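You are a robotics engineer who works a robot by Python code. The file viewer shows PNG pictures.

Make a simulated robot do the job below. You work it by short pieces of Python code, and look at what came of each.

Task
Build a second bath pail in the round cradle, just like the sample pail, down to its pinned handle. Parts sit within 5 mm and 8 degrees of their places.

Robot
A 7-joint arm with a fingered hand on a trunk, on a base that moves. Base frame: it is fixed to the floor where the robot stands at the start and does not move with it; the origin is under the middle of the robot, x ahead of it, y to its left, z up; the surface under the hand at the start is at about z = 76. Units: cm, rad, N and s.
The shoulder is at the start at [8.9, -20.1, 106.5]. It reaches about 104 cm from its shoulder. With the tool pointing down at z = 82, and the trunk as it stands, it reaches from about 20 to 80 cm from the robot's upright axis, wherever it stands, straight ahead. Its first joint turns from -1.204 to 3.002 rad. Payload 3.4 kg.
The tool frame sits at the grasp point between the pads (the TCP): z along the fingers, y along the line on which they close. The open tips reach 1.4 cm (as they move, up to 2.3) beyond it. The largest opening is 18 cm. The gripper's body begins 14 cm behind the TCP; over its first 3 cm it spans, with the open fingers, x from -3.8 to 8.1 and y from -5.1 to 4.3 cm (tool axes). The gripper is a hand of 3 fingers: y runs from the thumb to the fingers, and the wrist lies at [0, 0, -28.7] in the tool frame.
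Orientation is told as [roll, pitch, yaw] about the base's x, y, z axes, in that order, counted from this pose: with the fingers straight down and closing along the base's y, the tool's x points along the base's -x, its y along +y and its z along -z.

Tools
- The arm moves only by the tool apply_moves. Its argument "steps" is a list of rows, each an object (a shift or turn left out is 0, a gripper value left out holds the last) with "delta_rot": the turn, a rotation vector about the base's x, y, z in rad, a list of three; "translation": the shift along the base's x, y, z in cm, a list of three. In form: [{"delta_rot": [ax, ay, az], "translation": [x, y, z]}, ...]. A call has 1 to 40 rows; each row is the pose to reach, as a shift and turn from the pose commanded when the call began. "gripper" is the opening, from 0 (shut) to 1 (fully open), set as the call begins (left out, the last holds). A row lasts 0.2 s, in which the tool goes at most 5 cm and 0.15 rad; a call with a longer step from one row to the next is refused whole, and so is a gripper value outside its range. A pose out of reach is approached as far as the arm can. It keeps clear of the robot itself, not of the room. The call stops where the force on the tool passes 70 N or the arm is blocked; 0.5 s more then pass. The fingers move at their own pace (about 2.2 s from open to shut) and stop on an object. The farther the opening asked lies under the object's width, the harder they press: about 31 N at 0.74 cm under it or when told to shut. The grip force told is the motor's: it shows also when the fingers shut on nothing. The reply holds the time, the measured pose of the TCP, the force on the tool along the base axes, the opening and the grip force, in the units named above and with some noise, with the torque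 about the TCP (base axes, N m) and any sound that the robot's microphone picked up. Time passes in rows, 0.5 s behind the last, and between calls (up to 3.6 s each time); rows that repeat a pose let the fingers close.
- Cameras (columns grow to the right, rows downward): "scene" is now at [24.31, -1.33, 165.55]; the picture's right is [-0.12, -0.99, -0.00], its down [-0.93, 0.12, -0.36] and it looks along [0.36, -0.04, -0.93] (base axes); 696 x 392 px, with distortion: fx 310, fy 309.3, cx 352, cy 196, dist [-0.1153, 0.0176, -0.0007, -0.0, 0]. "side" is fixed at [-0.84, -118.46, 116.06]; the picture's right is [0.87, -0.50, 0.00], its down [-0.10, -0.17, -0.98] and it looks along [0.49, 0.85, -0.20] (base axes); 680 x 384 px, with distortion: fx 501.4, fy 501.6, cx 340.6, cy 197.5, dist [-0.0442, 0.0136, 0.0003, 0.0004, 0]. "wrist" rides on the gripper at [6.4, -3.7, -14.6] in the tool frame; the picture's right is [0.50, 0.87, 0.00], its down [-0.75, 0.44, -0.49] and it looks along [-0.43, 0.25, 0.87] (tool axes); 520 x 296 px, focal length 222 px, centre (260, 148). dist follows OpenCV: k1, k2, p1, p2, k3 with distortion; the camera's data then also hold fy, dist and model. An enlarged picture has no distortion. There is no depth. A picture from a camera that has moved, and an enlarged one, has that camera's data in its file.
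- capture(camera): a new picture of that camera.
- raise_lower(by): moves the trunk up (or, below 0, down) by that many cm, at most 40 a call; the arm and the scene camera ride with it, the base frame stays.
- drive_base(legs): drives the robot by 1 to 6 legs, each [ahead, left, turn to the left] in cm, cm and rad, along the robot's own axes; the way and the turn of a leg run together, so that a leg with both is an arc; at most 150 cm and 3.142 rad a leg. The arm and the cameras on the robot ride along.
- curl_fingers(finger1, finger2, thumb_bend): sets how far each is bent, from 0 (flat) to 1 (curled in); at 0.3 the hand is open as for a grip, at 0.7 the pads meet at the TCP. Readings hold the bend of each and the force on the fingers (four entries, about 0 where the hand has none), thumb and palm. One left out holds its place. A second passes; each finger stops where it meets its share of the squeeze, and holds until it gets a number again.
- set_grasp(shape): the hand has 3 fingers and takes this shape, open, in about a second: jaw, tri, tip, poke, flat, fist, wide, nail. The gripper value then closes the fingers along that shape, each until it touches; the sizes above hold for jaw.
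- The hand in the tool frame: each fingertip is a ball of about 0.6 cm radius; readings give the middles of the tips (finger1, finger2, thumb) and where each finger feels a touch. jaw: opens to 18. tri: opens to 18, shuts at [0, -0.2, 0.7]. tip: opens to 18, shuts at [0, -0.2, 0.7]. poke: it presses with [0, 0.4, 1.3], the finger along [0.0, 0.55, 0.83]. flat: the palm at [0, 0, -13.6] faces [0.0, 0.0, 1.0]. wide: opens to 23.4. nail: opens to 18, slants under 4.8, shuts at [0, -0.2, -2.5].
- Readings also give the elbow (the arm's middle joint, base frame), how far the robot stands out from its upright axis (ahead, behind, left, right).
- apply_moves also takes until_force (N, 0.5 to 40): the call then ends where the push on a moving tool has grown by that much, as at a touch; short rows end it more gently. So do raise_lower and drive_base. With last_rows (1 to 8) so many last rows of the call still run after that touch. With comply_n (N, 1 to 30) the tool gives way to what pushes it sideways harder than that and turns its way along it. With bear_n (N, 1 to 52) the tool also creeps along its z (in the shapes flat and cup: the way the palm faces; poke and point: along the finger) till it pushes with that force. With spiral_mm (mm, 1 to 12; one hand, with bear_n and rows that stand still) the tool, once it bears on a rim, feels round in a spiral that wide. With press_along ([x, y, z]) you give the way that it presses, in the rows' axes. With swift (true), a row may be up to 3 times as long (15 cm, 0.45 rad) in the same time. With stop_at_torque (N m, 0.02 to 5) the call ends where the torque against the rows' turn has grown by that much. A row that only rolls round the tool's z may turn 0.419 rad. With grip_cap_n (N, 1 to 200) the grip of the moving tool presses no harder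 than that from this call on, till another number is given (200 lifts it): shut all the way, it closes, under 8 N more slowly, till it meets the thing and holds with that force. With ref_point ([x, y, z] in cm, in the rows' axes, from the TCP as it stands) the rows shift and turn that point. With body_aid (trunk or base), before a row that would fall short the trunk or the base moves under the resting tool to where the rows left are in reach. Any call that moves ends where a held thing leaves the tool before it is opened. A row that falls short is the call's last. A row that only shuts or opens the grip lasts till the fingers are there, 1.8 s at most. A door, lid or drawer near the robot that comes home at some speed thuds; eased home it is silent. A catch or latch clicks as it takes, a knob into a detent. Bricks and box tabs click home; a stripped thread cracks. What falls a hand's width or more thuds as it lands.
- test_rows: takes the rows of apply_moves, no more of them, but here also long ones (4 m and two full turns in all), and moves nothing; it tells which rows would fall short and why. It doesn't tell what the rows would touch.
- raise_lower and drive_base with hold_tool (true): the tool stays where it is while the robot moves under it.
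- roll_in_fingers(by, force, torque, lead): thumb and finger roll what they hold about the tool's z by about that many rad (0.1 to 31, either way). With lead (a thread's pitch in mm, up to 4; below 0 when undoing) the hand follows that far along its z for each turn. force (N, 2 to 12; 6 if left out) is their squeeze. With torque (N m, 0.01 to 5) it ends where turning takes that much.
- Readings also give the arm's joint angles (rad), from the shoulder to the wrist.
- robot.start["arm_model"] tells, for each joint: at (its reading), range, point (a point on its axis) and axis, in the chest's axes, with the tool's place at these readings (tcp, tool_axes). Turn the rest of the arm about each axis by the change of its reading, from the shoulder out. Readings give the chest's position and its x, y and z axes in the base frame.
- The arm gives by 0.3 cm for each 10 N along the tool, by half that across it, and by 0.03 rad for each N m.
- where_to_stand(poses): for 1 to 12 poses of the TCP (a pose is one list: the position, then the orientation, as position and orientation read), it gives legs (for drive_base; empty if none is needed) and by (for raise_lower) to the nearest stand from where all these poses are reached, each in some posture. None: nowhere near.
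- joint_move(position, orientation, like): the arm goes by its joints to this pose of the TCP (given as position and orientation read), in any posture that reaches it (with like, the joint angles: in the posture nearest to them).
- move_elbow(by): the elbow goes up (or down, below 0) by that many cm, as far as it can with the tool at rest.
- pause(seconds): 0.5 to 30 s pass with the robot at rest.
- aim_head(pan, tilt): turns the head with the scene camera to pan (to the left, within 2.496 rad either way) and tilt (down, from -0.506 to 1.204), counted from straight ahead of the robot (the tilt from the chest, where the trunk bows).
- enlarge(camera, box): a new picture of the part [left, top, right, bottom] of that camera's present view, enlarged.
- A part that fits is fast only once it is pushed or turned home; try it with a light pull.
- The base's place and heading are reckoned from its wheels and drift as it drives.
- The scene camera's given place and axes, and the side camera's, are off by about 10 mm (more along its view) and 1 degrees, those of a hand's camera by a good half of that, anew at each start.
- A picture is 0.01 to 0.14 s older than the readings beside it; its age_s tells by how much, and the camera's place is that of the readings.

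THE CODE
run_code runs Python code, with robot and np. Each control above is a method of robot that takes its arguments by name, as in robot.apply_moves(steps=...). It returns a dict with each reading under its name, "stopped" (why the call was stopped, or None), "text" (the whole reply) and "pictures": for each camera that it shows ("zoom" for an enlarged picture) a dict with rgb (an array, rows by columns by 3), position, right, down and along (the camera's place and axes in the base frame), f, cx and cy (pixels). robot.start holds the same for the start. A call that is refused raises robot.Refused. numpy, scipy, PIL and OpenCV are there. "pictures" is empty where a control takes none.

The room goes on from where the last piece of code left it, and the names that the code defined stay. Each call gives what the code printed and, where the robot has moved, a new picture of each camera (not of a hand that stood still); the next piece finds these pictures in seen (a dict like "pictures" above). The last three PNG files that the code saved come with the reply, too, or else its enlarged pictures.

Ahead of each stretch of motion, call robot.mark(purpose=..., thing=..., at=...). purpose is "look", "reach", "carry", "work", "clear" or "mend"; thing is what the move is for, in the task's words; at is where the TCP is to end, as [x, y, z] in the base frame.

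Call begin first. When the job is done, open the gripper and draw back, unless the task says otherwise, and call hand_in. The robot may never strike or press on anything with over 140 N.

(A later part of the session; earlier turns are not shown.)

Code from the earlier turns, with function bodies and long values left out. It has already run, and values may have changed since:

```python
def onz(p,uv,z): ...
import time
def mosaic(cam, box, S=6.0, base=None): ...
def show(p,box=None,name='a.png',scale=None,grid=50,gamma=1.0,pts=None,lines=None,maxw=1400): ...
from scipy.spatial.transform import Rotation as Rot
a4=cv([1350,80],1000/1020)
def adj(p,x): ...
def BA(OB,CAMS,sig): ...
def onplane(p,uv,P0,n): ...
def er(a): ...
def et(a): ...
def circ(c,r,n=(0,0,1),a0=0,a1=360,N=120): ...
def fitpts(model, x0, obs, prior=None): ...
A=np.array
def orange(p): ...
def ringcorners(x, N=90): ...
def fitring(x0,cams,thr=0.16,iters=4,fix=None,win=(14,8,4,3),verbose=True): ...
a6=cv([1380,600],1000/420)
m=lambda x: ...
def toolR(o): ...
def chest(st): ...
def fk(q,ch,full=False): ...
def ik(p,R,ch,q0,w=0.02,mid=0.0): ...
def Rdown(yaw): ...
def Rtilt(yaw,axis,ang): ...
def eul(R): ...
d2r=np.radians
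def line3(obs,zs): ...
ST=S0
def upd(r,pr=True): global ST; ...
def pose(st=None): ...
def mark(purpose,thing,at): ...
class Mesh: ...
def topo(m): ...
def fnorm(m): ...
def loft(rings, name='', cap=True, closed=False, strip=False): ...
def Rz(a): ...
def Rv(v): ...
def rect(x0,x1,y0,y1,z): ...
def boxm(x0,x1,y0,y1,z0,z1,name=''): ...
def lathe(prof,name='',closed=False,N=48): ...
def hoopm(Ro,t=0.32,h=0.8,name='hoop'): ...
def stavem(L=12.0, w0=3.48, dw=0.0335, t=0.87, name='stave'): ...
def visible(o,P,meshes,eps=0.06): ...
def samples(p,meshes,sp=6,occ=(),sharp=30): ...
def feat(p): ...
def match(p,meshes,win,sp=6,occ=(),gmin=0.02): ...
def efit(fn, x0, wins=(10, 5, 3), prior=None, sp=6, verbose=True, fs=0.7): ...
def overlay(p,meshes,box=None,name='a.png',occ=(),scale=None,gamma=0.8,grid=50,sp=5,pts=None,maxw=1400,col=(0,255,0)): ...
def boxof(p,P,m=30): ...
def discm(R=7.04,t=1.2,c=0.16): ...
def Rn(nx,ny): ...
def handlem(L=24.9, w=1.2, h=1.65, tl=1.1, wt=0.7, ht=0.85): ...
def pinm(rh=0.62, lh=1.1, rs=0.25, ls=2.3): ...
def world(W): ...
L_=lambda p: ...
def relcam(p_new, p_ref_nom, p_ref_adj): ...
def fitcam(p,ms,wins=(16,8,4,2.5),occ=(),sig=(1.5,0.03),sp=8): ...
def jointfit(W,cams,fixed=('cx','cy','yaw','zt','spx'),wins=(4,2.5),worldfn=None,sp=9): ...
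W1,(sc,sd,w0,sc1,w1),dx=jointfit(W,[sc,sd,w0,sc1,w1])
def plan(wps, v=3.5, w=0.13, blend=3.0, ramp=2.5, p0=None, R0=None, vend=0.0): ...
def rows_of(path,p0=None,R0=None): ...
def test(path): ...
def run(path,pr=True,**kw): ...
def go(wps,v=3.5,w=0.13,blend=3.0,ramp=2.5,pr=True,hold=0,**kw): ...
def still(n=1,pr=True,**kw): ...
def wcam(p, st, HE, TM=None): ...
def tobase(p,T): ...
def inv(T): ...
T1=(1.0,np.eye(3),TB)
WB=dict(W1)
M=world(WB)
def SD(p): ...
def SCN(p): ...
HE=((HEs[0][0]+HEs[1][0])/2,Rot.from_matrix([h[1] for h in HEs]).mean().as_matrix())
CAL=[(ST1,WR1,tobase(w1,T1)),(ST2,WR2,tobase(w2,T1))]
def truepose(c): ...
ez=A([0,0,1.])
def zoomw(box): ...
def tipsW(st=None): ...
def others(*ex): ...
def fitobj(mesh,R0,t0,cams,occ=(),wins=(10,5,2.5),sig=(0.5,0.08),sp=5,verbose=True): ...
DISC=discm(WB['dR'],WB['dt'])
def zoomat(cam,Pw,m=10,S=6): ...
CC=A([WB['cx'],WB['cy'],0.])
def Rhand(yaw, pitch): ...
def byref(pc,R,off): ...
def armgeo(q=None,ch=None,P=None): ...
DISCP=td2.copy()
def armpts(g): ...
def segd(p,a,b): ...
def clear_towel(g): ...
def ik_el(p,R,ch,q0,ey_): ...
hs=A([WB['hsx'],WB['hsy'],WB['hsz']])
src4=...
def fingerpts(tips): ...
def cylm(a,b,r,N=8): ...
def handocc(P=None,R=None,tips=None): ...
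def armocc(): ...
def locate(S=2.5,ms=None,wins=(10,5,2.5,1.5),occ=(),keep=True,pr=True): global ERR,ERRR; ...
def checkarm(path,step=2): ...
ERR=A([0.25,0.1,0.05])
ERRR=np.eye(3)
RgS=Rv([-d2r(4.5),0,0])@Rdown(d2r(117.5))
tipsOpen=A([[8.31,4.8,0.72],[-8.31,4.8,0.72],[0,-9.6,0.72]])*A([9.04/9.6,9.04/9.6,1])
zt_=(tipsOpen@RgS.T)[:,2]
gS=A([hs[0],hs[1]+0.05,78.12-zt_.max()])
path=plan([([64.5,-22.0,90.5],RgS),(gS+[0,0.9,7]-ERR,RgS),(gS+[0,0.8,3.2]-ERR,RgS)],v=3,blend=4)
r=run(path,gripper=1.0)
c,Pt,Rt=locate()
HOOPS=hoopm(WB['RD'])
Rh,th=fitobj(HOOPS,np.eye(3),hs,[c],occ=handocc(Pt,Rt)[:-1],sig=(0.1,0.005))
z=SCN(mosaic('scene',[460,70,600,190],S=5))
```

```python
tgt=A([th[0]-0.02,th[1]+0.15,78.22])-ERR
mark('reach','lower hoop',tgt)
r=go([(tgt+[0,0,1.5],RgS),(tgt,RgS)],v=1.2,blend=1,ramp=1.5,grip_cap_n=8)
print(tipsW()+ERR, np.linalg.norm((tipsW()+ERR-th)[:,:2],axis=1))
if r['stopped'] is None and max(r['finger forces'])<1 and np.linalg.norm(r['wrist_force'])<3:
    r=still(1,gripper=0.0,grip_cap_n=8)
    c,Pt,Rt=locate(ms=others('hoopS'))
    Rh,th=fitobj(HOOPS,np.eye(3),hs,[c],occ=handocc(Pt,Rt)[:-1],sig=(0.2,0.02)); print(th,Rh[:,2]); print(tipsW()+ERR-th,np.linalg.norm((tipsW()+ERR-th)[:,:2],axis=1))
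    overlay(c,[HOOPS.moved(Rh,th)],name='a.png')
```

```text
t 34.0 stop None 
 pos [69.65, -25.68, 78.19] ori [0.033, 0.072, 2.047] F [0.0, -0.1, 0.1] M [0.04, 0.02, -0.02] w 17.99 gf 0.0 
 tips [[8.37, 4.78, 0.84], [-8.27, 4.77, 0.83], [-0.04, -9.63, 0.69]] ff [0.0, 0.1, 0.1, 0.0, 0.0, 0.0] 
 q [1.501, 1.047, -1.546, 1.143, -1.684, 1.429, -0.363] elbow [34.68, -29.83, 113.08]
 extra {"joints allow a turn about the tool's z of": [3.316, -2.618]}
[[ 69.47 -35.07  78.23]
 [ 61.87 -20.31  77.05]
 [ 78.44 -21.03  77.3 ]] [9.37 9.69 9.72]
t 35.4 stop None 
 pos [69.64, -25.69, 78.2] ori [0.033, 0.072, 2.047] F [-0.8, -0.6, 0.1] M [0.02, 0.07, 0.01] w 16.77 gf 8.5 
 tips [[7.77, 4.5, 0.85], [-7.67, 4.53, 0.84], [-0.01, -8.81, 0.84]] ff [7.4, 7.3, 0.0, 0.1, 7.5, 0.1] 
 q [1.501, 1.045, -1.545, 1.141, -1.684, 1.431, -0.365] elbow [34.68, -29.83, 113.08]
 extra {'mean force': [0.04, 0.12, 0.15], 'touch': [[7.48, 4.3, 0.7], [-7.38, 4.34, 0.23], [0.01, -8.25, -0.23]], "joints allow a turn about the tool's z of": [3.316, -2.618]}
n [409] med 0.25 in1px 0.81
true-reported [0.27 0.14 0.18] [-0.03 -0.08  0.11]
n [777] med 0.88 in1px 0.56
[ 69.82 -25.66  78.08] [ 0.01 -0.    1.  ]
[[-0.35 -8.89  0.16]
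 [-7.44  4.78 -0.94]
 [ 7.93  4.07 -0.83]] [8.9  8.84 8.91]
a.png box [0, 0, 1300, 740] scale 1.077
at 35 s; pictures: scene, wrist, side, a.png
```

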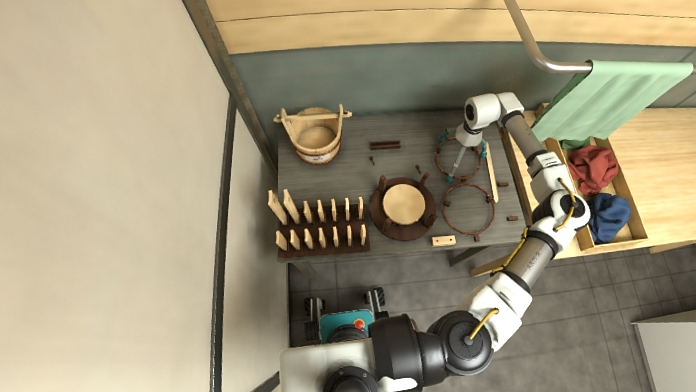

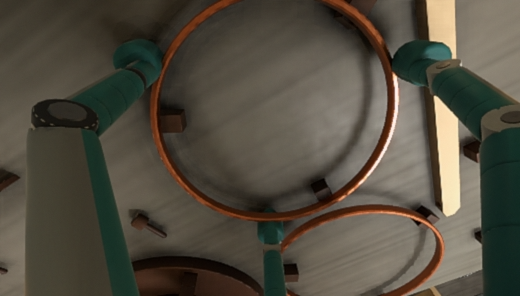

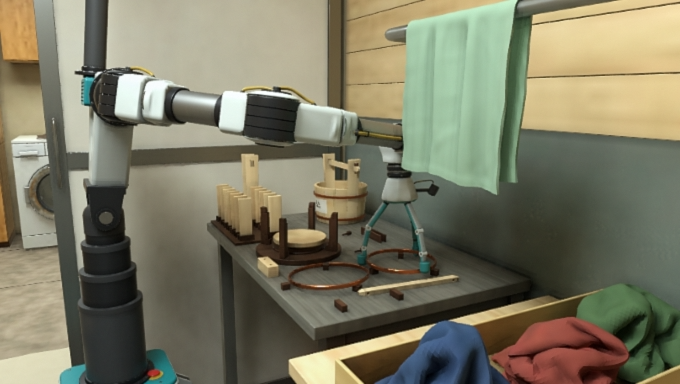

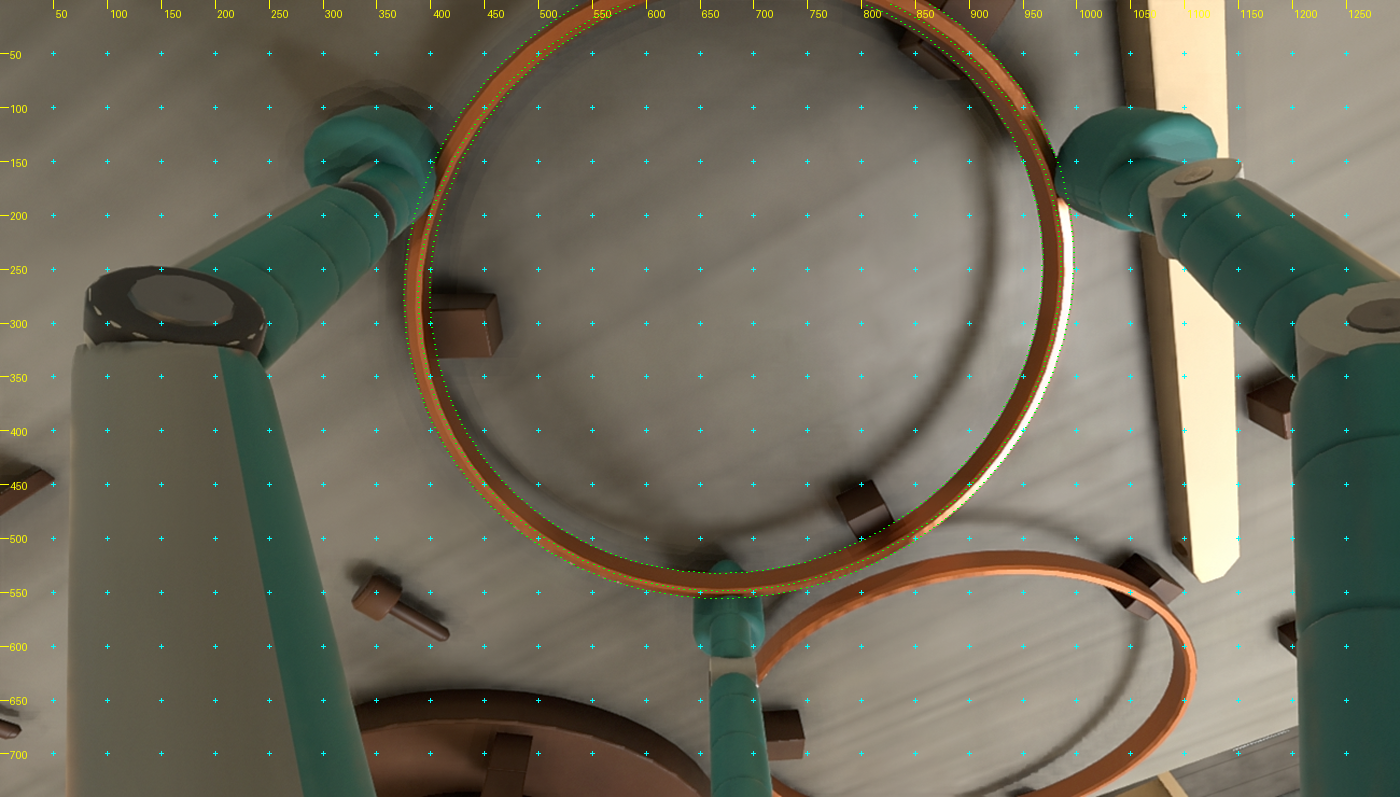

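```python
P,R=pose(); hR=Rt.T@Rh; ht=Rt.T@(th-Pt); print(ht)
del M['hoopS']
tgt=CC+ez*90.3-R@ht-ERR
path=plan([(P+[0,0.3,3],R,2.0),([68.2,-23.3,87],R),([64,-17,92],R),(tgt+[0,0,1.5],R),(tgt,R)],v=3.2,blend=3); checkarm(path)
mark('carry','lower hoop',tgt)
r=run(path+[path[-1]])
c,Pt,Rt=locate(occ=[HOOPS.moved(pose()[1]@hR,pose()[0]+pose()[1]@ht)])
HOOPS=hoopm(8.41,0.29,0.78)
zs=zoomat('side',HOOPS.moved(Rt@hR,Pt+Rt@ht).V,6)
Rh,th=fitobj(HOOPS,Rt@hR,Pt+Rt@ht,[c,zs],occ=handocc(Pt,Rt)[:-1],sig=(0.2,0.02)); print(th,th-CC,Rh[:,2],Rt.T@(th-Pt))
overlay(c,others()+[HOOPS.moved(Rh,th)],name='a.png',occ=handocc(Pt,Rt)[:-1]); overlay(zs,others()+[HOOPS.moved(Rh,th)],name='b.png')
```

```text
[0.04 0.12 0.31]
towel/rail clearance [1.33 5.65] end q [ 1.66  1.06 -1.49  1.98 -1.59  1.7   0.44] elbow [ 34.41 -30.28 116.73]
t 38.9 stop None 
 pos [53.31, -2.34, 90.53] ori [0.032, 0.069, 2.048] F [-0.3, 0.0, -1.9] M [-0.01, 0.02, -0.02] w 16.77 gf 8.3 
 tips [[7.71, 4.68, 0.75], [-7.67, 4.53, 0.84], [-0.01, -8.81, 0.84]] ff [7.2, 7.5, 0.0, 0.0, 7.0, 0.0] 
 q [1.672, 1.063, -1.491, 1.986, -1.588, 1.707, 0.447] elbow [34.59, -30.24, 116.94]
 extra {'touch': [[7.41, 4.4, 0.67], [-7.44, 4.24, 0.25], [0.09, -8.3, -0.17]], "joints allow a turn about the tool's z of": [2.443, -3.316]}
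n [1269] med 0.45 in1px 0.89
true-reported [ 0.28 -0.03  0.04] [ 0.19  0.17 -0.03]
n [792, 328] med 0.64 in1px 0.62
[53.39 -2.47 90.26] [-0.06 -0.22 90.26] [-0.   -0.01  1.  ] [-0.02  0.21  0.32]
a.png box [0, 0, 1300, 740] scale 1.077
b.png box [0, 0, 681, 385] scale 2.056
at 39 s; pictures: scene, wrist, side, a.png, b.png
```

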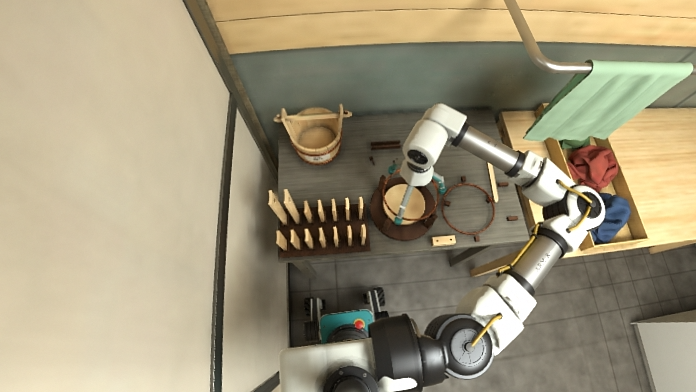

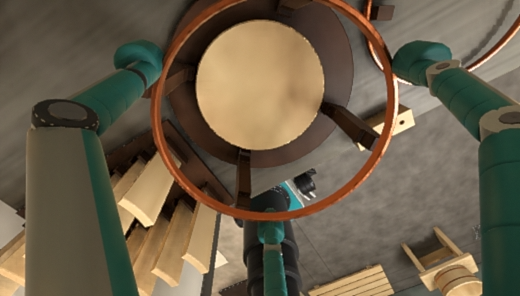

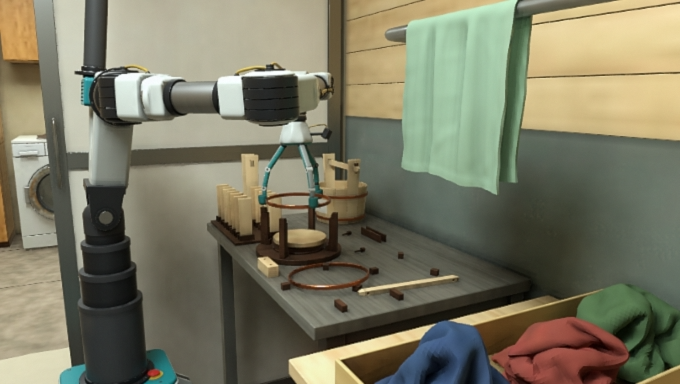

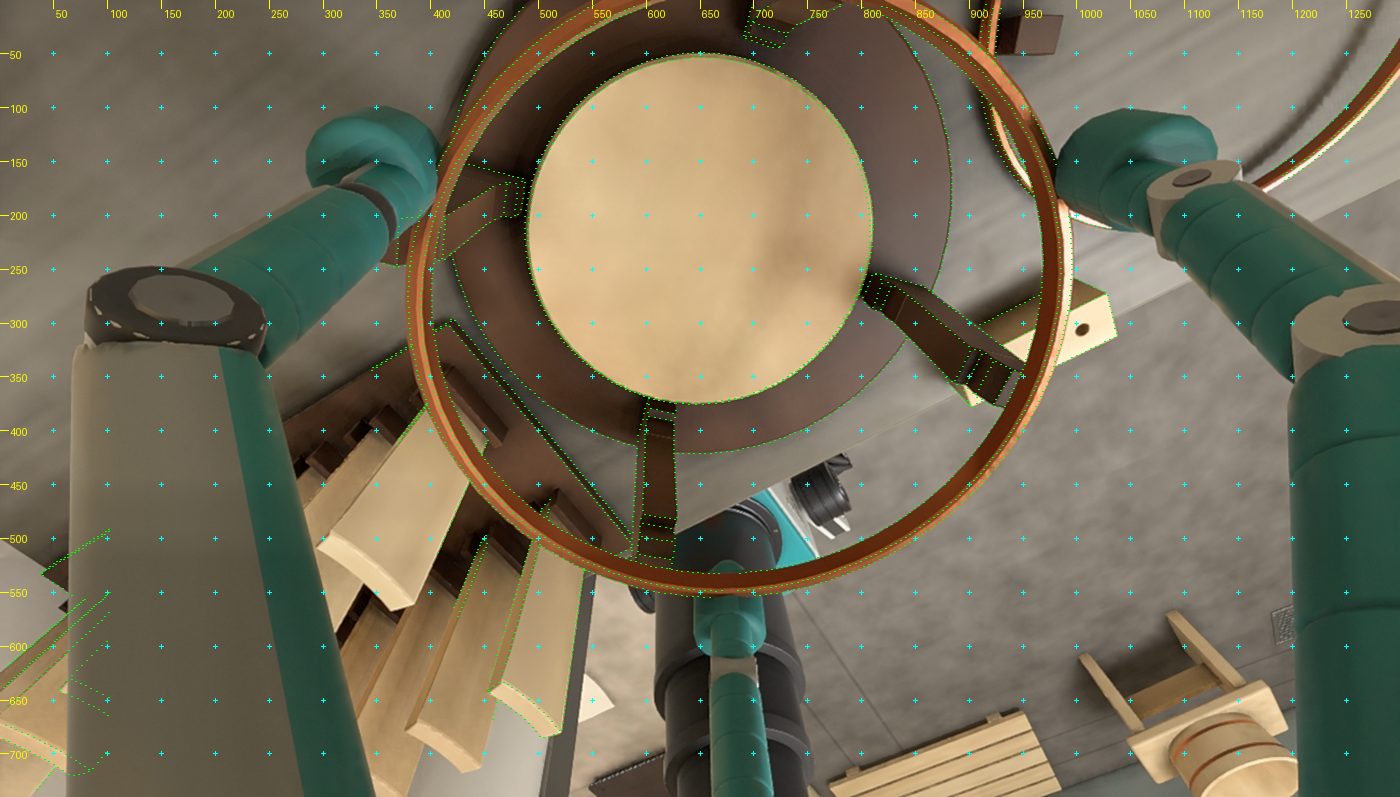

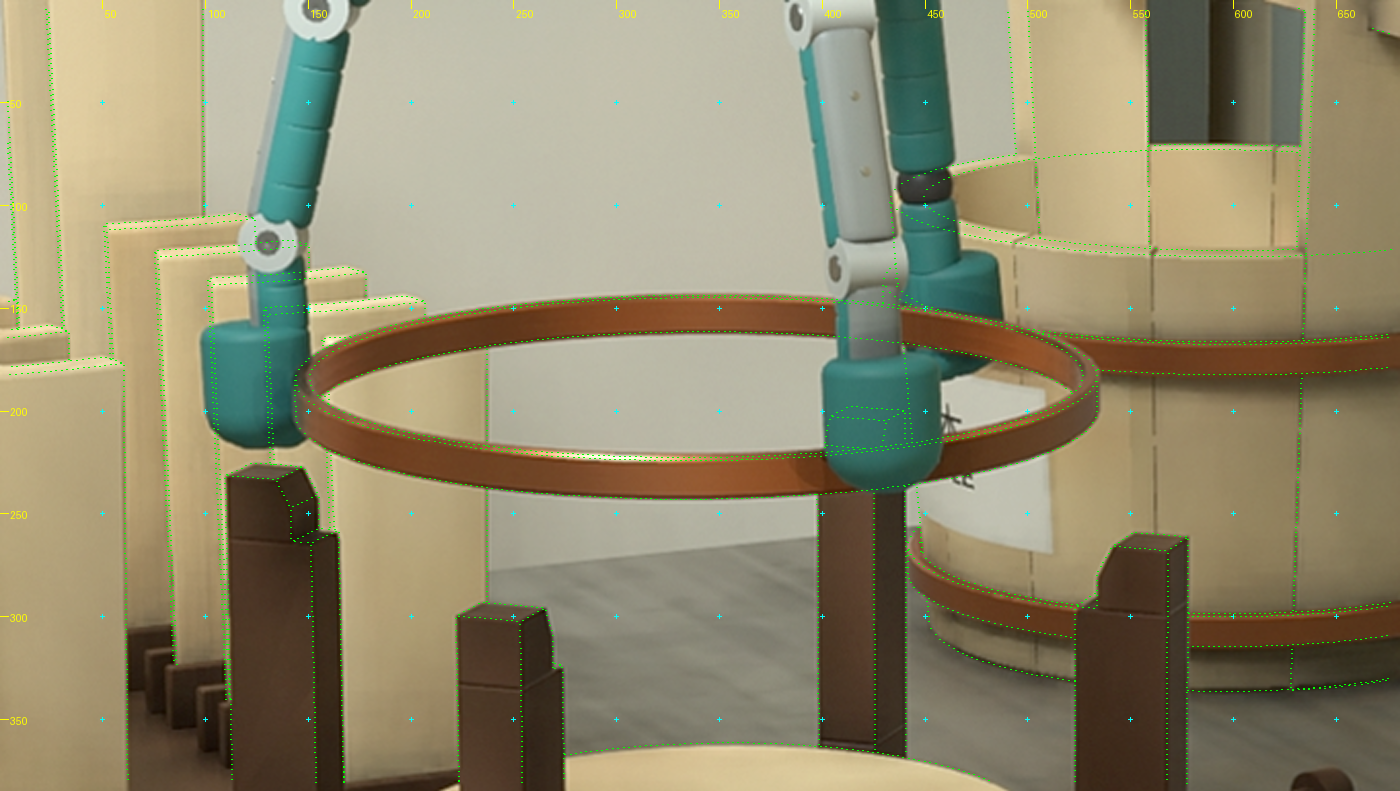

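```python
def cmdpose():
    # commanded pose, from several dry test rows (moves nothing)
    tp=A(ST['fingertips']); Ps=[]; rs=np.random.default_rng(1); acc=[]
    for i in range(6):
        d=rs.uniform(-.05,.05,3); r=robot.test_rows(steps=[{'translation':[float(x) for x in d]}])
        acc.append(A(r['fingertips at the last pose, as now bent (base frame)'])-d)
    T=np.mean(acc,0); P,R=pose(); return (T-tp@R.T).mean(0)
t=time.time(); print('cmd-reported',cmdpose()-pose()[0],time.time()-t,'tgt',tgt)
P,R=pose(); hR=Rt.T@Rh; ht=Rt.T@(th-Pt)
nrm=Rh[:,2]; Rg=Rv(np.cross(nrm,ez))@R
tgt=CC+ez*(WB['zl']+0.39-0.03)-Rg@ht-ERR
mark('carry','lower hoop',tgt)
r=go([(tgt+[0,0,9.6],Rg,1.0),(tgt,Rg)],v=1.5,blend=0.8,ramp=1.5,until_force=5); print('miss',pose()[0]-tgt)
c,Pt,Rt=locate(occ=[HOOPS.moved(pose()[1]@hR,pose()[0]+pose()[1]@ht)])
Rh,th=fitobj(HOOPS,Rt@hR,Pt+Rt@ht,[c],occ=handocc(Pt,Rt)[:-1]+others(),sig=(0.2,0.02)); print(th,th-CC,Rh[:,2],Rt.T@(th-Pt))
overlay(c,others()+[HOOPS.moved(Rh,th)],name='a.png',occ=handocc(Pt,Rt)[:-1])
```

```text
cmd-reported [ 0.12 -0.   -0.19] 0.8994026184082031 tgt [53.27 -2.28 90.42]
t 43.7 stop None 
 pos [53.55, -2.04, 79.54] ori [0.037, 0.073, 2.046] F [-1.2, -0.6, 2.0] M [0.04, 0.0, 0.0] w 16.78 gf 7.6 
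 tips [[7.71, 4.68, 0.75], [-7.67, 4.53, 0.84], [-0.01, -8.81, 0.84]] ff [7.2, 7.4, 0.1, 0.0, 6.5, 0.0] 
 q [1.504, 1.038, -1.585, 1.958, -1.759, 1.527, 0.461] elbow [34.82, -29.32, 113.43]
 extra {'touch': [[7.56, 4.38, 0.71], [-7.43, 4.24, 0.14], [0.01, -8.32, -0.23]], "joints allow a turn about the tool's z of": [2.618, -3.491]}
miss [ 0.18  0.07 -0.04]
n [1147] med 0.49 in1px 0.88
true-reported [0.11 0.03 0.19] [0.06 0.03 0.16]
n [788] med 0.77 in1px 0.61
[53.44 -2.11 79.43] [-0.01  0.14 79.43] [-0.01  0.01  1.  ] [-0.04  0.24  0.31]
a.png box [0, 0, 1300, 740] scale 1.077
at 44 s; pictures: scene, wrist, side, a.png
```

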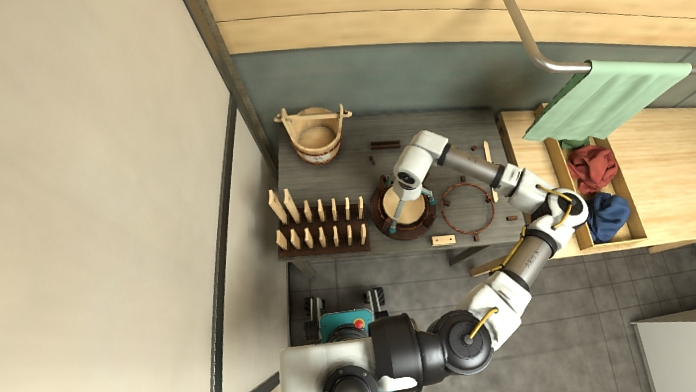

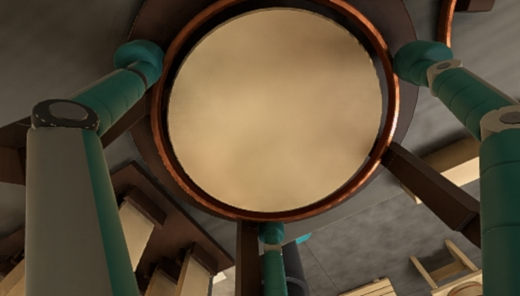

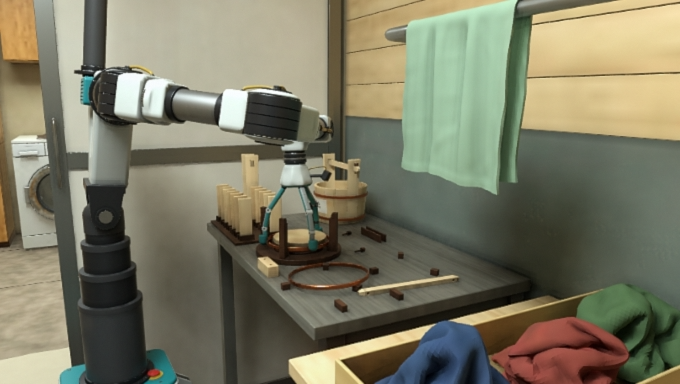

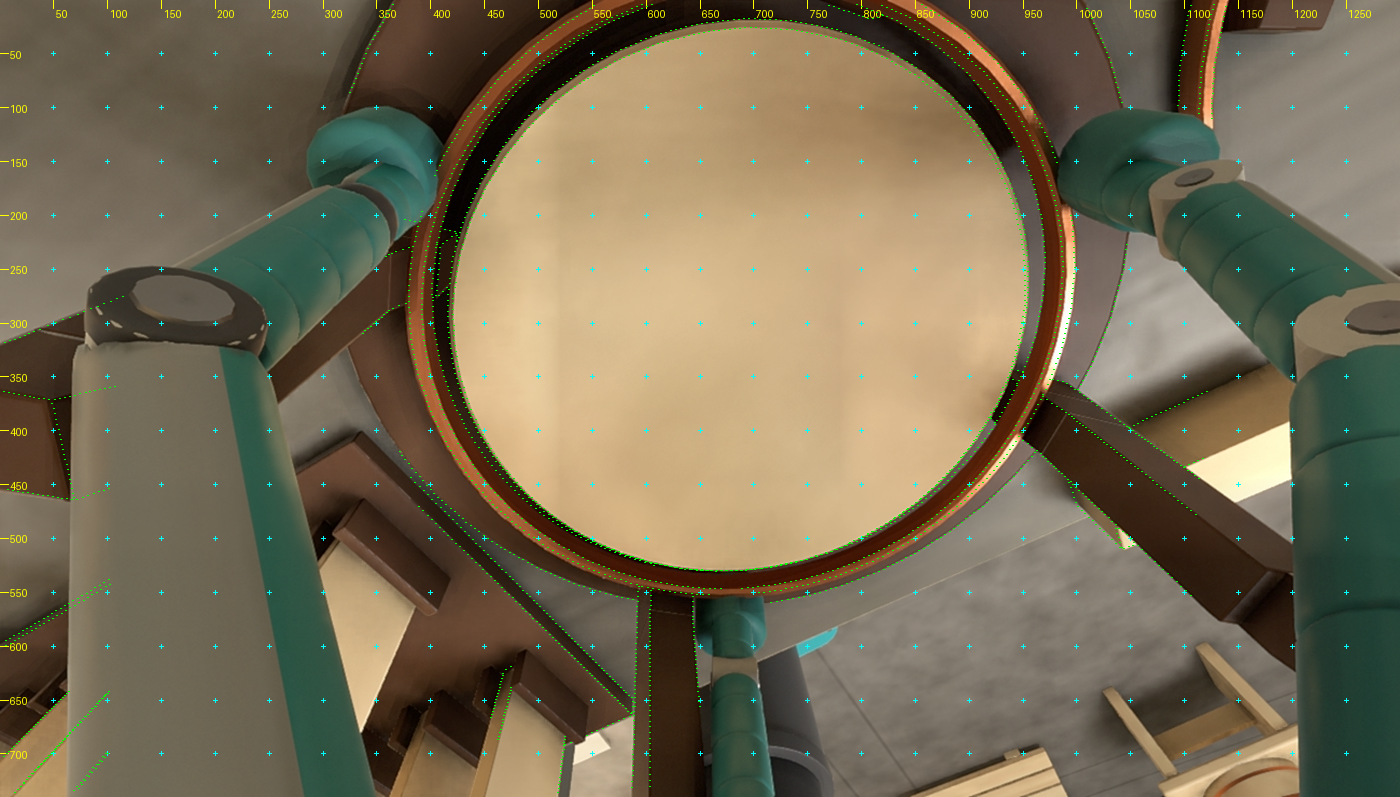

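```python
src5=r'''
def rpose(st=None):
    st=st or ST; return A(st['position'],float),toolR(st['orientation'])
def pose(st=None):
    # believed true pose of the tool (tracks the commands, reset by the hand camera)
    if st is not None: return rpose(st)
    return BEL[0].copy(),BEL[1].copy()
def run(path,pr=True,**kw):
    global BEL
    r=upd(robot.apply_moves(steps=rows_of(path),**kw),pr)
    P,R=rpose()
    if r['stopped'] is None and np.linalg.norm(P+ERR-path[-1][0])<0.8 and not any(k in kw for k in('bear_n','comply_n')): BEL=(A(path[-1][0],float),path[-1][1])
    else: BEL=(P+ERR,R); print('belief reset from the readings')
    return r
def wcam(p,st,HE):
    P,R=pose() if st is ST else rpose(st); q={k:v for k,v in p.items()}; q['position']=P+R@HE[0]; q['right'],q['down'],q['along']=(R@HE[1]).T; return q
def locate(S=2.5,ms=None,wins=(10,5,2.5,1.5),occ=(),setb=True,pr=True):
    global ERR,BEL
    nom=mosaic('wrist',[0,0,520,296],S=S); P,R=pose(); c=wcam(nom,ST,HE); ms=ms or list(M.values()); feat(c)
    occ=list(occ)+handocc()[:-1]
    x=efit(lambda x:[(adj(c,x),ms,occ)],np.zeros(6),wins,prior=lambda x:np.r_[x[:3]/0.15,x[3:]/0.004],sp=6,verbose=pr); c=adj(c,x)
    Pt,Rt=truepose(c); Pr,Rr=rpose(); ERR=0.7*ERR+0.3*(Pt-Pr)
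    if pr: print('true-believed',Pt-P,np.degrees(Rot.from_matrix(Rt@R.T).as_rotvec()),'true-reported',Pt-Pr,np.degrees(Rot.from_matrix(Rt@Rr.T).as_rotvec()))
    CAL.append((ST,{k:v for k,v in nom.items() if k!='rgb'},{k:v for k,v in c.items() if k not in('rgb','_f','_bad')},(P,R)))
    if setb: BEL=(Pt,Rt)
    return c,Pt,Rt
'''
open('tools5.py','w').write(src5); exec(src5)
ERR=A([0.22,0.05,0.12]); BEL=(Pt.copy(),Rt.copy())
P,R=pose(); mark('carry','lower hoop',P+[0,-0.13,0])
r=run([(P+[0.01,-0.13,0.02],R)])
P,R=pose(); Rg=Rdown(d2r(117.5)); tgt=CC+ez*(80.55+0.8)
mark('clear','lower hoop',tgt)
r=run([(P,R)]*2+plan([(P+[0,0,1.0],R),(tgt,Rg)],v=1.0,w=0.05,blend=0.5,ramp=1),gripper=0.985)
M['hoopS']=HOOPS.moved(np.eye(3),CC+ez*79.35)
c,Pt,Rt=locate(ms=others('hoopS','disc'),occ=[M['hoopS'],M['disc']])
zs=zoomat('side',M['hoopS'].V,6); zc=zoomat('scene',M['hoopS'].V,6)
oc=handocc()[:-1]
Rh,th=fitobj(HOOPS,np.eye(3),CC+ez*79.35,[c,zs],occ=oc+others('hoopS'),sig=(0.2,0.01)); print('hoop',th-CC,Rh[:,2])
Rd2,td2=fitobj(DISC,np.eye(3),DISCP,[c,zs],occ=oc+others('disc'),sig=(0.2,0.01)); print('disc',td2-CC,Rd2[:,2])
print(tipsW()-CC)
M['hoopS']=HOOPS.moved(Rh,th); M['disc']=DISC.moved(Rd2,td2)
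overlay(c,others(),name='a.png',occ=oc); overlay(zs,others(),name='b.png',occ=oc)
```

```text
t 44.3 stop None 
 pos [53.53, -2.14, 79.52] ori [0.039, 0.075, 2.047] F [0.3, -0.7, 2.1] M [0.13, -0.01, 0.03] w 16.77 gf 8.1 
 tips [[7.71, 4.68, 0.75], [-7.67, 4.53, 0.84], [-0.01, -8.81, 0.84]] ff [7.4, 7.6, 0.1, 0.0, 7.0, 0.0] 
 q [1.504, 1.038, -1.585, 1.958, -1.761, 1.529, 0.459] elbow [34.74, -29.47, 113.33]
 extra {'touch': [[7.42, 4.35, 0.75], [-7.36, 4.37, 0.2], [0.03, -8.35, -0.19]], "joints allow a turn about the tool's z of": [2.618, -3.316]}
t 47.1 stop None 
 pos [53.19, -2.37, 81.12] ori [-0.004, 0.006, 2.047] F [0.9, -0.5, -0.8] M [0.0, 0.05, -0.03] w 17.66 gf 0.1 
 tips [[8.26, 4.72, 0.76], [-8.3, 4.62, 0.83], [0.06, -9.47, 0.78]] ff [0.1, 0.0, 0.0, 0.0, 0.1, 0.0] 
 q [1.503, 1.108, -1.55, 1.972, -1.698, 1.485, 0.396] elbow [32.75, -31.03, 113.56]
 extra {"joints allow a turn about the tool's z of": [2.618, -3.316]}
n [852] med 0.43 in1px 0.83
true-believed [-0.03 -0.13 -0.1 ] [-0.11 -0.31 -0.23] true-reported [ 0.23 -0.01  0.13] [ 0.09  0.06 -0.01]
n [729, 191] med 0.88 in1px 0.54
hoop [ 0.01 -0.11 79.44] [0. 0. 1.]
n [537, 197] med 0.41 in1px 0.89
disc [ 0.43  0.08 79.98] [ 0. -0.  1.]
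[[-0.66 -9.63 80.39]
 [-8.17  5.14 80.22]
 [ 8.19  4.17 80.38]]
a.png box [0, 0, 1300, 740] scale 1.077
b.png box [0, 0, 681, 385] scale 2.056
at 47 s; pictures: scene, wrist, side, a.png, b.png
```

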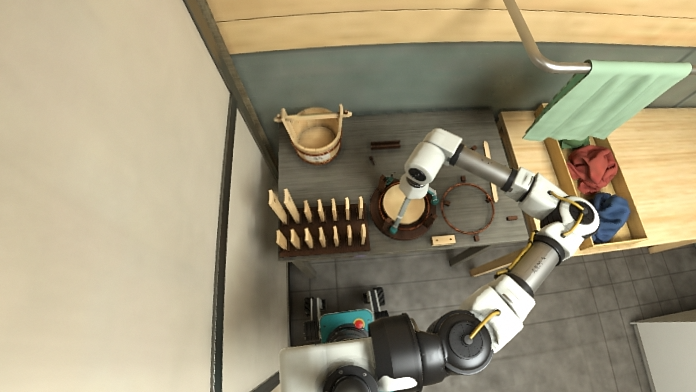

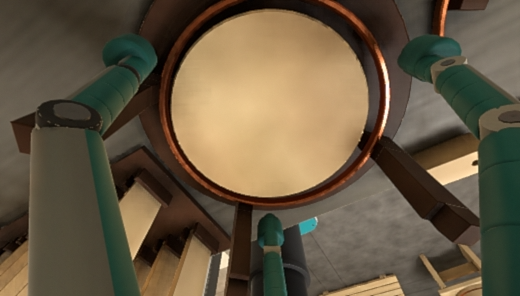

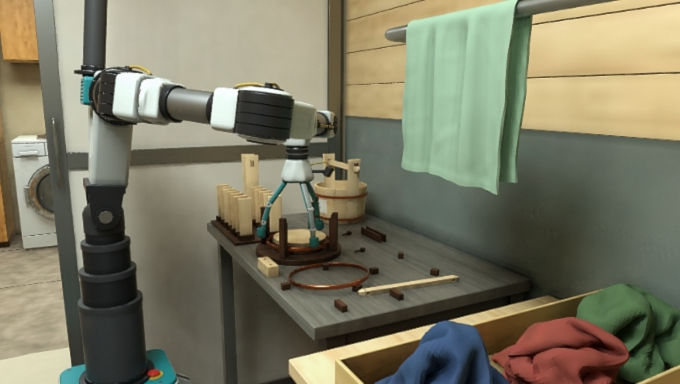

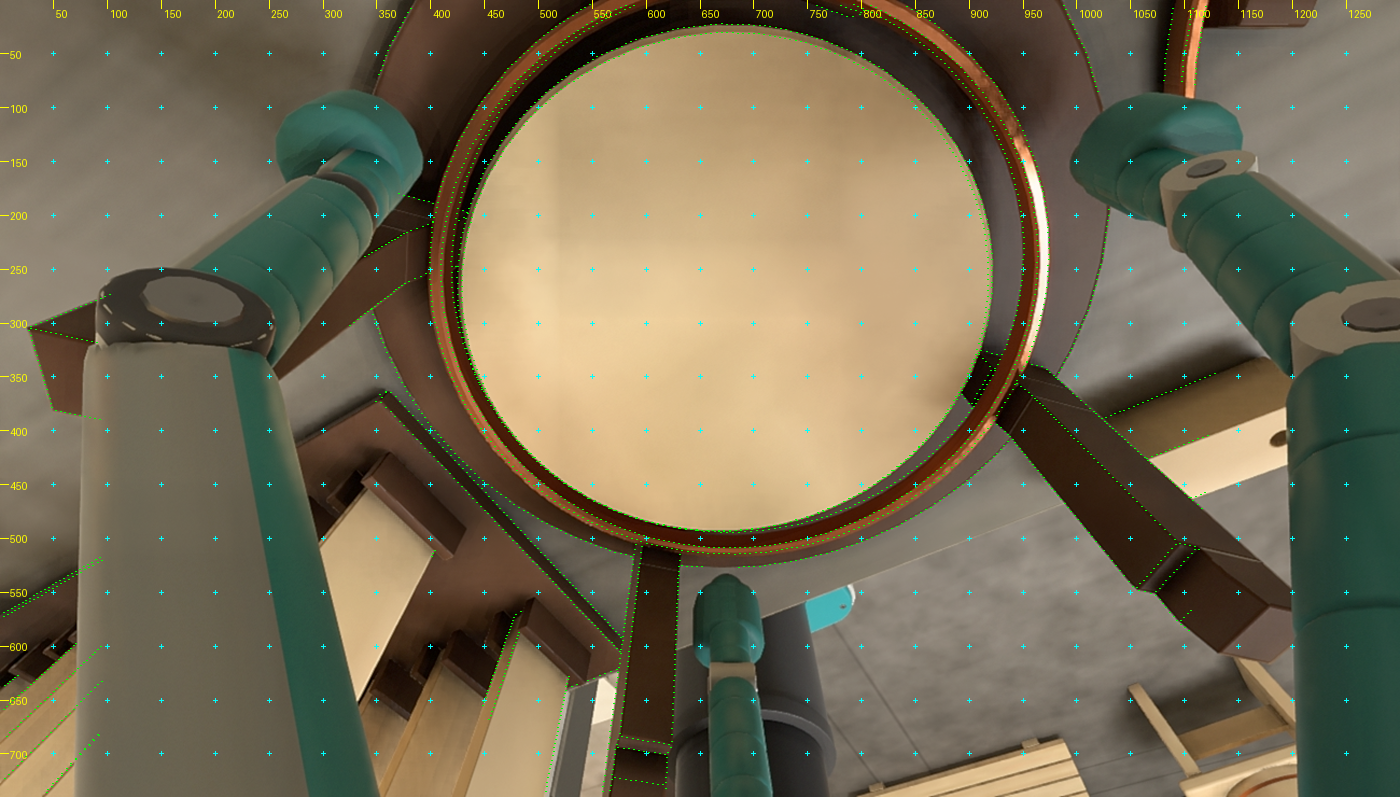

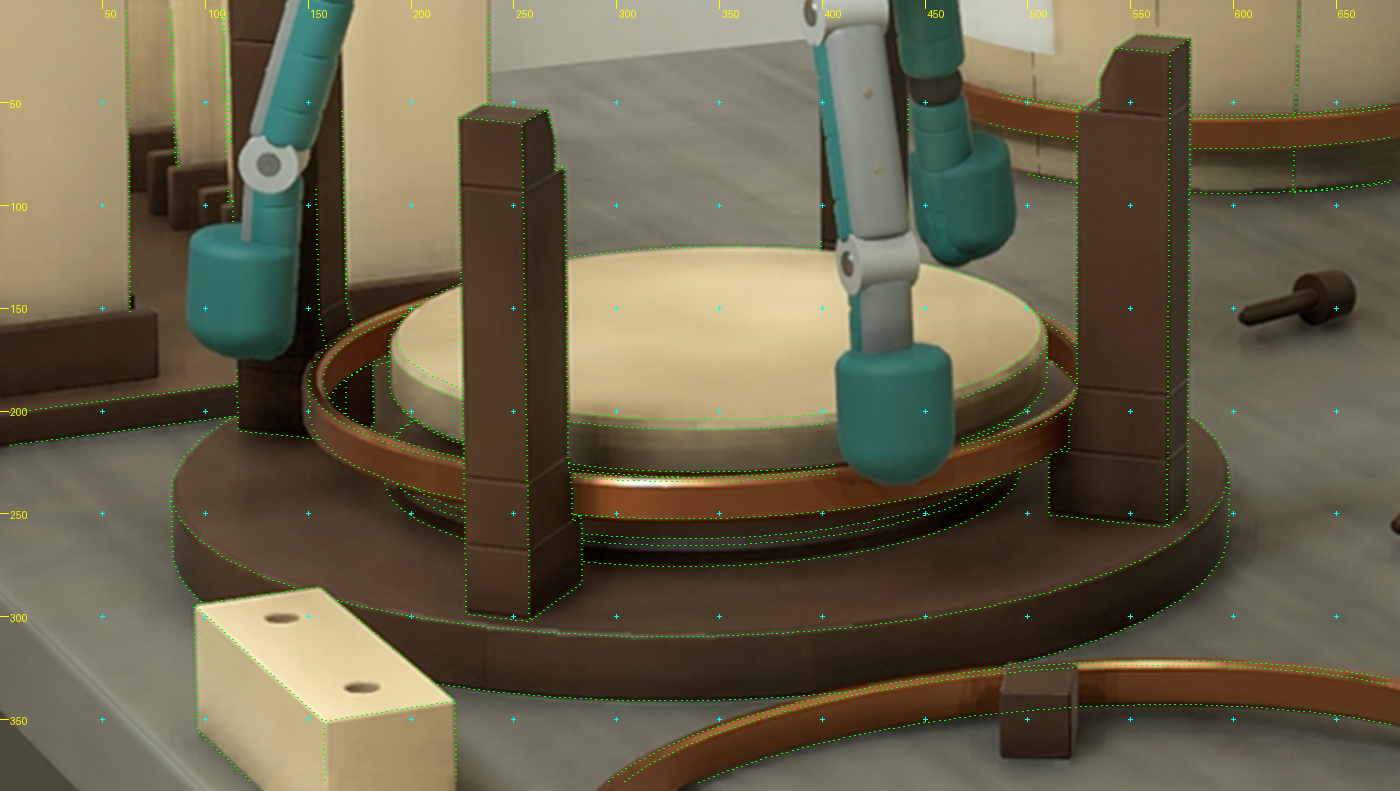

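```python
tgt=CC+ez*(80.58+0.8); Rg=Rdown(d2r(117.5))
mark('work','bottom disc of the pail',tgt)
r=run([(tgt,Rg)],pr=False)
r=still(1,gripper=0.74,grip_cap_n=4)
def look_cradle(name='a.png'):
    global Rd2,td2,Rh,th
    c,Pt,Rt=locate(ms=others('hoopS','disc'),occ=[M['hoopS'],M['disc']]); oc=handocc()[:-1]
    zs=zoomat('side',M['hoopS'].V,6)
    Rh,th=fitobj(HOOPS,Rh,th,[c,zs],occ=oc+others('hoopS'),sig=(0.2,0.01)); print('hoop',th-CC,Rh[:,2])
    Rd2,td2=fitobj(DISC,np.eye(3),CC+ez*79.98,[c,zs],occ=oc+others('disc'),sig=(0.3,0.01),wins=(16,10,5,2.5)); print('disc',td2-CC,Rd2[:,2])
    M['hoopS']=HOOPS.moved(Rh,th); M['disc']=DISC.moved(Rd2,td2); overlay(c,others(),name=name,occ=oc); return c
c=look_cradle(); print(tipsW()-CC,np.linalg.norm((tipsW()-td2)[:,:2],axis=1))
```

```text
t 49.1 stop None 
 pos [53.33, -2.15, 81.3] ori [0.003, 0.0, 2.056] F [-0.1, 0.4, 2.2] M [-0.01, -0.08, 0.01] w 13.7 gf 4.0 
 tips [[6.37, 3.64, 0.67], [-6.3, 3.64, 0.75], [0.0, -7.32, 0.79]] ff [2.6, 2.0, 0.0, 0.0, 3.0, 0.0] 
 q [1.504, 1.101, -1.546, 1.965, -1.688, 1.492, 0.386] elbow [32.9, -30.58, 113.88]
 extra {'mean force': [0.4, 0.11, 0.66], 'touch': [[6.1, 3.48, 1.03], [-5.91, 3.48, 1.05], [-0.05, -7.06, 1.07]], "joints allow a turn about the tool's z of": [2.618, -3.316]}
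n [756] med 0.40 in1px 0.85
true-believed [0.   0.08 0.11] [-0.    0.16  0.23] true-reported [ 0.12 -0.02  0.19] [ 0.07  0.01 -0.07]
n [565, 191] med 0.73 in1px 0.59
hoop [ 0.01 -0.11 79.45] [-0.  0.  1.]
n [473, 172] med 0.43 in1px 0.86
disc [ 0.1   0.08 79.98] [ 0. -0.  1.]
a.png box [0, 0, 1300, 740] scale 1.077
[[-0.37 -7.23 80.64]
 [-6.28  3.97 80.56]
 [ 6.35  3.51 80.49]] [7.33 7.47 7.14]
at 49 s; pictures: scene, wrist, side, a.png
```

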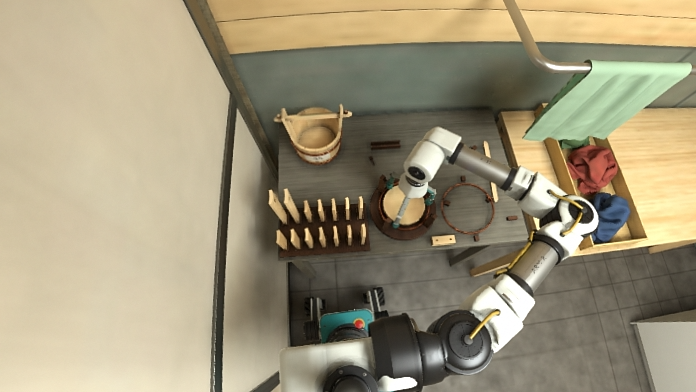

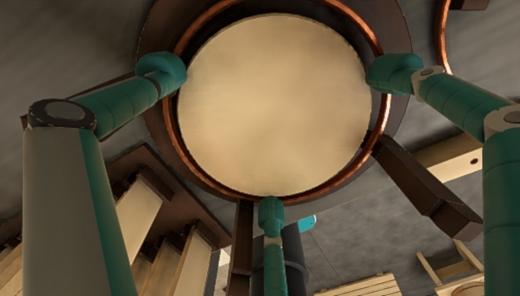

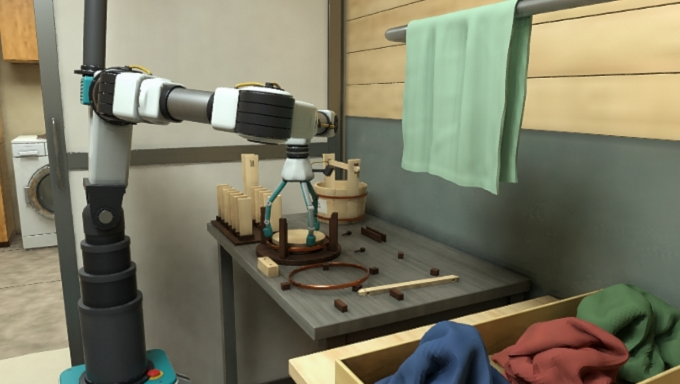

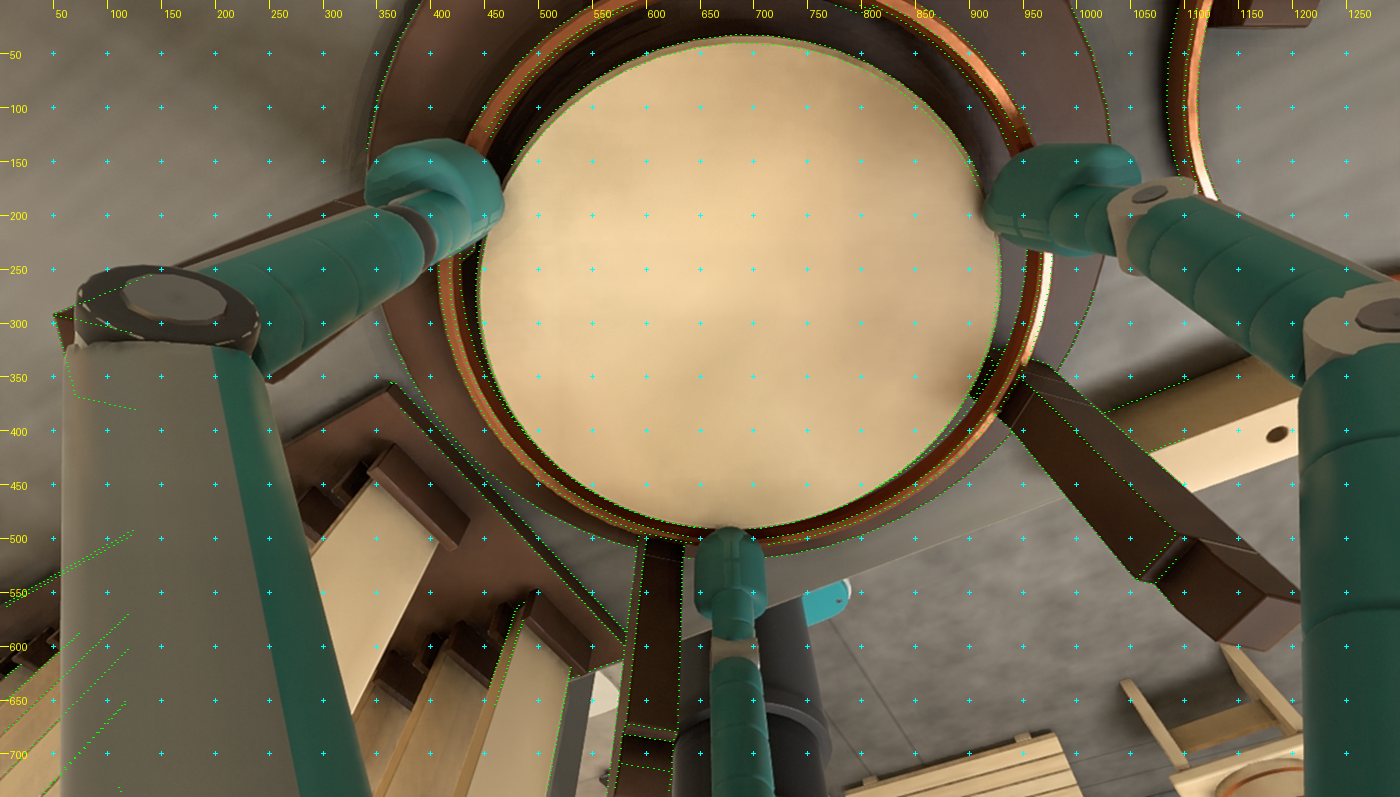

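```python
def tipsW(st=None):
    P,R=pose(); return P+A(ST['fingertips'])@R.T
P,R=pose(); mark('work','bottom disc of the pail',P+[-0.11,-0.12,0])
r=run([(P+[-0.11,-0.12,0],R)])
c=look_cradle()
zc=zoomat('scene',M['hoopL'].V,6); zs=zoomat('side',M['hoopL'].V,6)
HOOPL=hoopm(9.07,0.29,0.78)
RhL,thL=fitobj(HOOPL,Rn(WB['hlnx'],WB['hlny']),A([WB['hlx'],WB['hly'],WB['hlz']]),[zs,tobase(sc,T1),tobase(sc1,T1),tobase(w0,T1)],sig=(0.2,0.03)); print(thL,RhL[:,2])
for nm,uv in[('b1',a6(195,402)),('b2',a6(910,348)),('b3',a4(298,919))]:
    q=onz(tobase(sc,T1),uv,77.65); d=q-thL; print(nm,q,np.degrees(np.arctan2(d[1],d[0])),np.hypot(d[0],d[1]))
print([(a,round(thL[2]-9.07*(er(d2r(a))@RhL[:,2]),2)) for a in range(0,360,30)])
overlay(zs,[HOOPL.moved(RhL,thL)],name='b.png')
```

```text
t 49.8 stop None 
 pos [53.22, -2.36, 81.43] ori [0.0, 0.002, 2.056] F [1.6, 1.3, 2.8] M [0.03, -0.04, -0.02] w 13.67 gf 3.7 
 tips [[6.4, 3.65, 0.72], [-6.28, 3.69, 0.83], [0.0, -7.32, 0.79]] ff [2.4, 2.2, 0.0, 0.0, 3.3, 0.0] 
 q [1.504, 1.107, -1.546, 1.967, -1.688, 1.491, 0.382] elbow [32.76, -30.9, 113.48]
 extra {'touch': [[6.13, 3.53, 1.1], [-5.88, 3.32, 1.15], [-0.05, -7.11, 1.14]], "joints allow a turn about the tool's z of": [2.618, -3.316]}
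n [785] med 0.37 in1px 0.85
true-believed [0.05 0.05 0.06] [ 0.1  -0.08  0.01] true-reported [0.18 0.12 0.12] [ 0.2   0.13 -0.06]
n [546, 199] med 0.69 in1px 0.60
hoop [ 0.01 -0.11 79.45] [-0.  0.  1.]
n [472, 175] med 0.42 in1px 0.87
disc [ 0.09  0.06 79.98] [ 0. -0.  1.]
a.png box [0, 0, 1300, 740] scale 1.077
n [545, 586, 431, 576] med 0.61 in1px 0.71
[ 50.42 -24.66  77.34] [-0.02  0.08  1.  ]
b1 [ 53.18 -18.05  77.65] 67.29566633169561 7.165276889339886
b2 [ 52.53 -33.23  77.65] -76.1344724336846 8.831652844198489
b3 [ 39.8  -25.    77.65] -178.17092345759045 10.624352933916377
[(0, np.float64(77.52)), (30, np.float64(77.15)), (60, np.float64(76.82)), (90, np.float64(76.63)), (120, np.float64(76.63)), (150, np.float64(76.82)), (180, np.float64(77.15)), (210, np.float64(77.53)), (240, np.float64(77.85)), (270, np.float64(78.04)), (300, np.float64(78.04)), (330, np.float64(77.85))]
b.png box [0, 0, 681, 385] scale 2.056
at 50 s; pictures: scene, wrist, side, a.png, b.png
```

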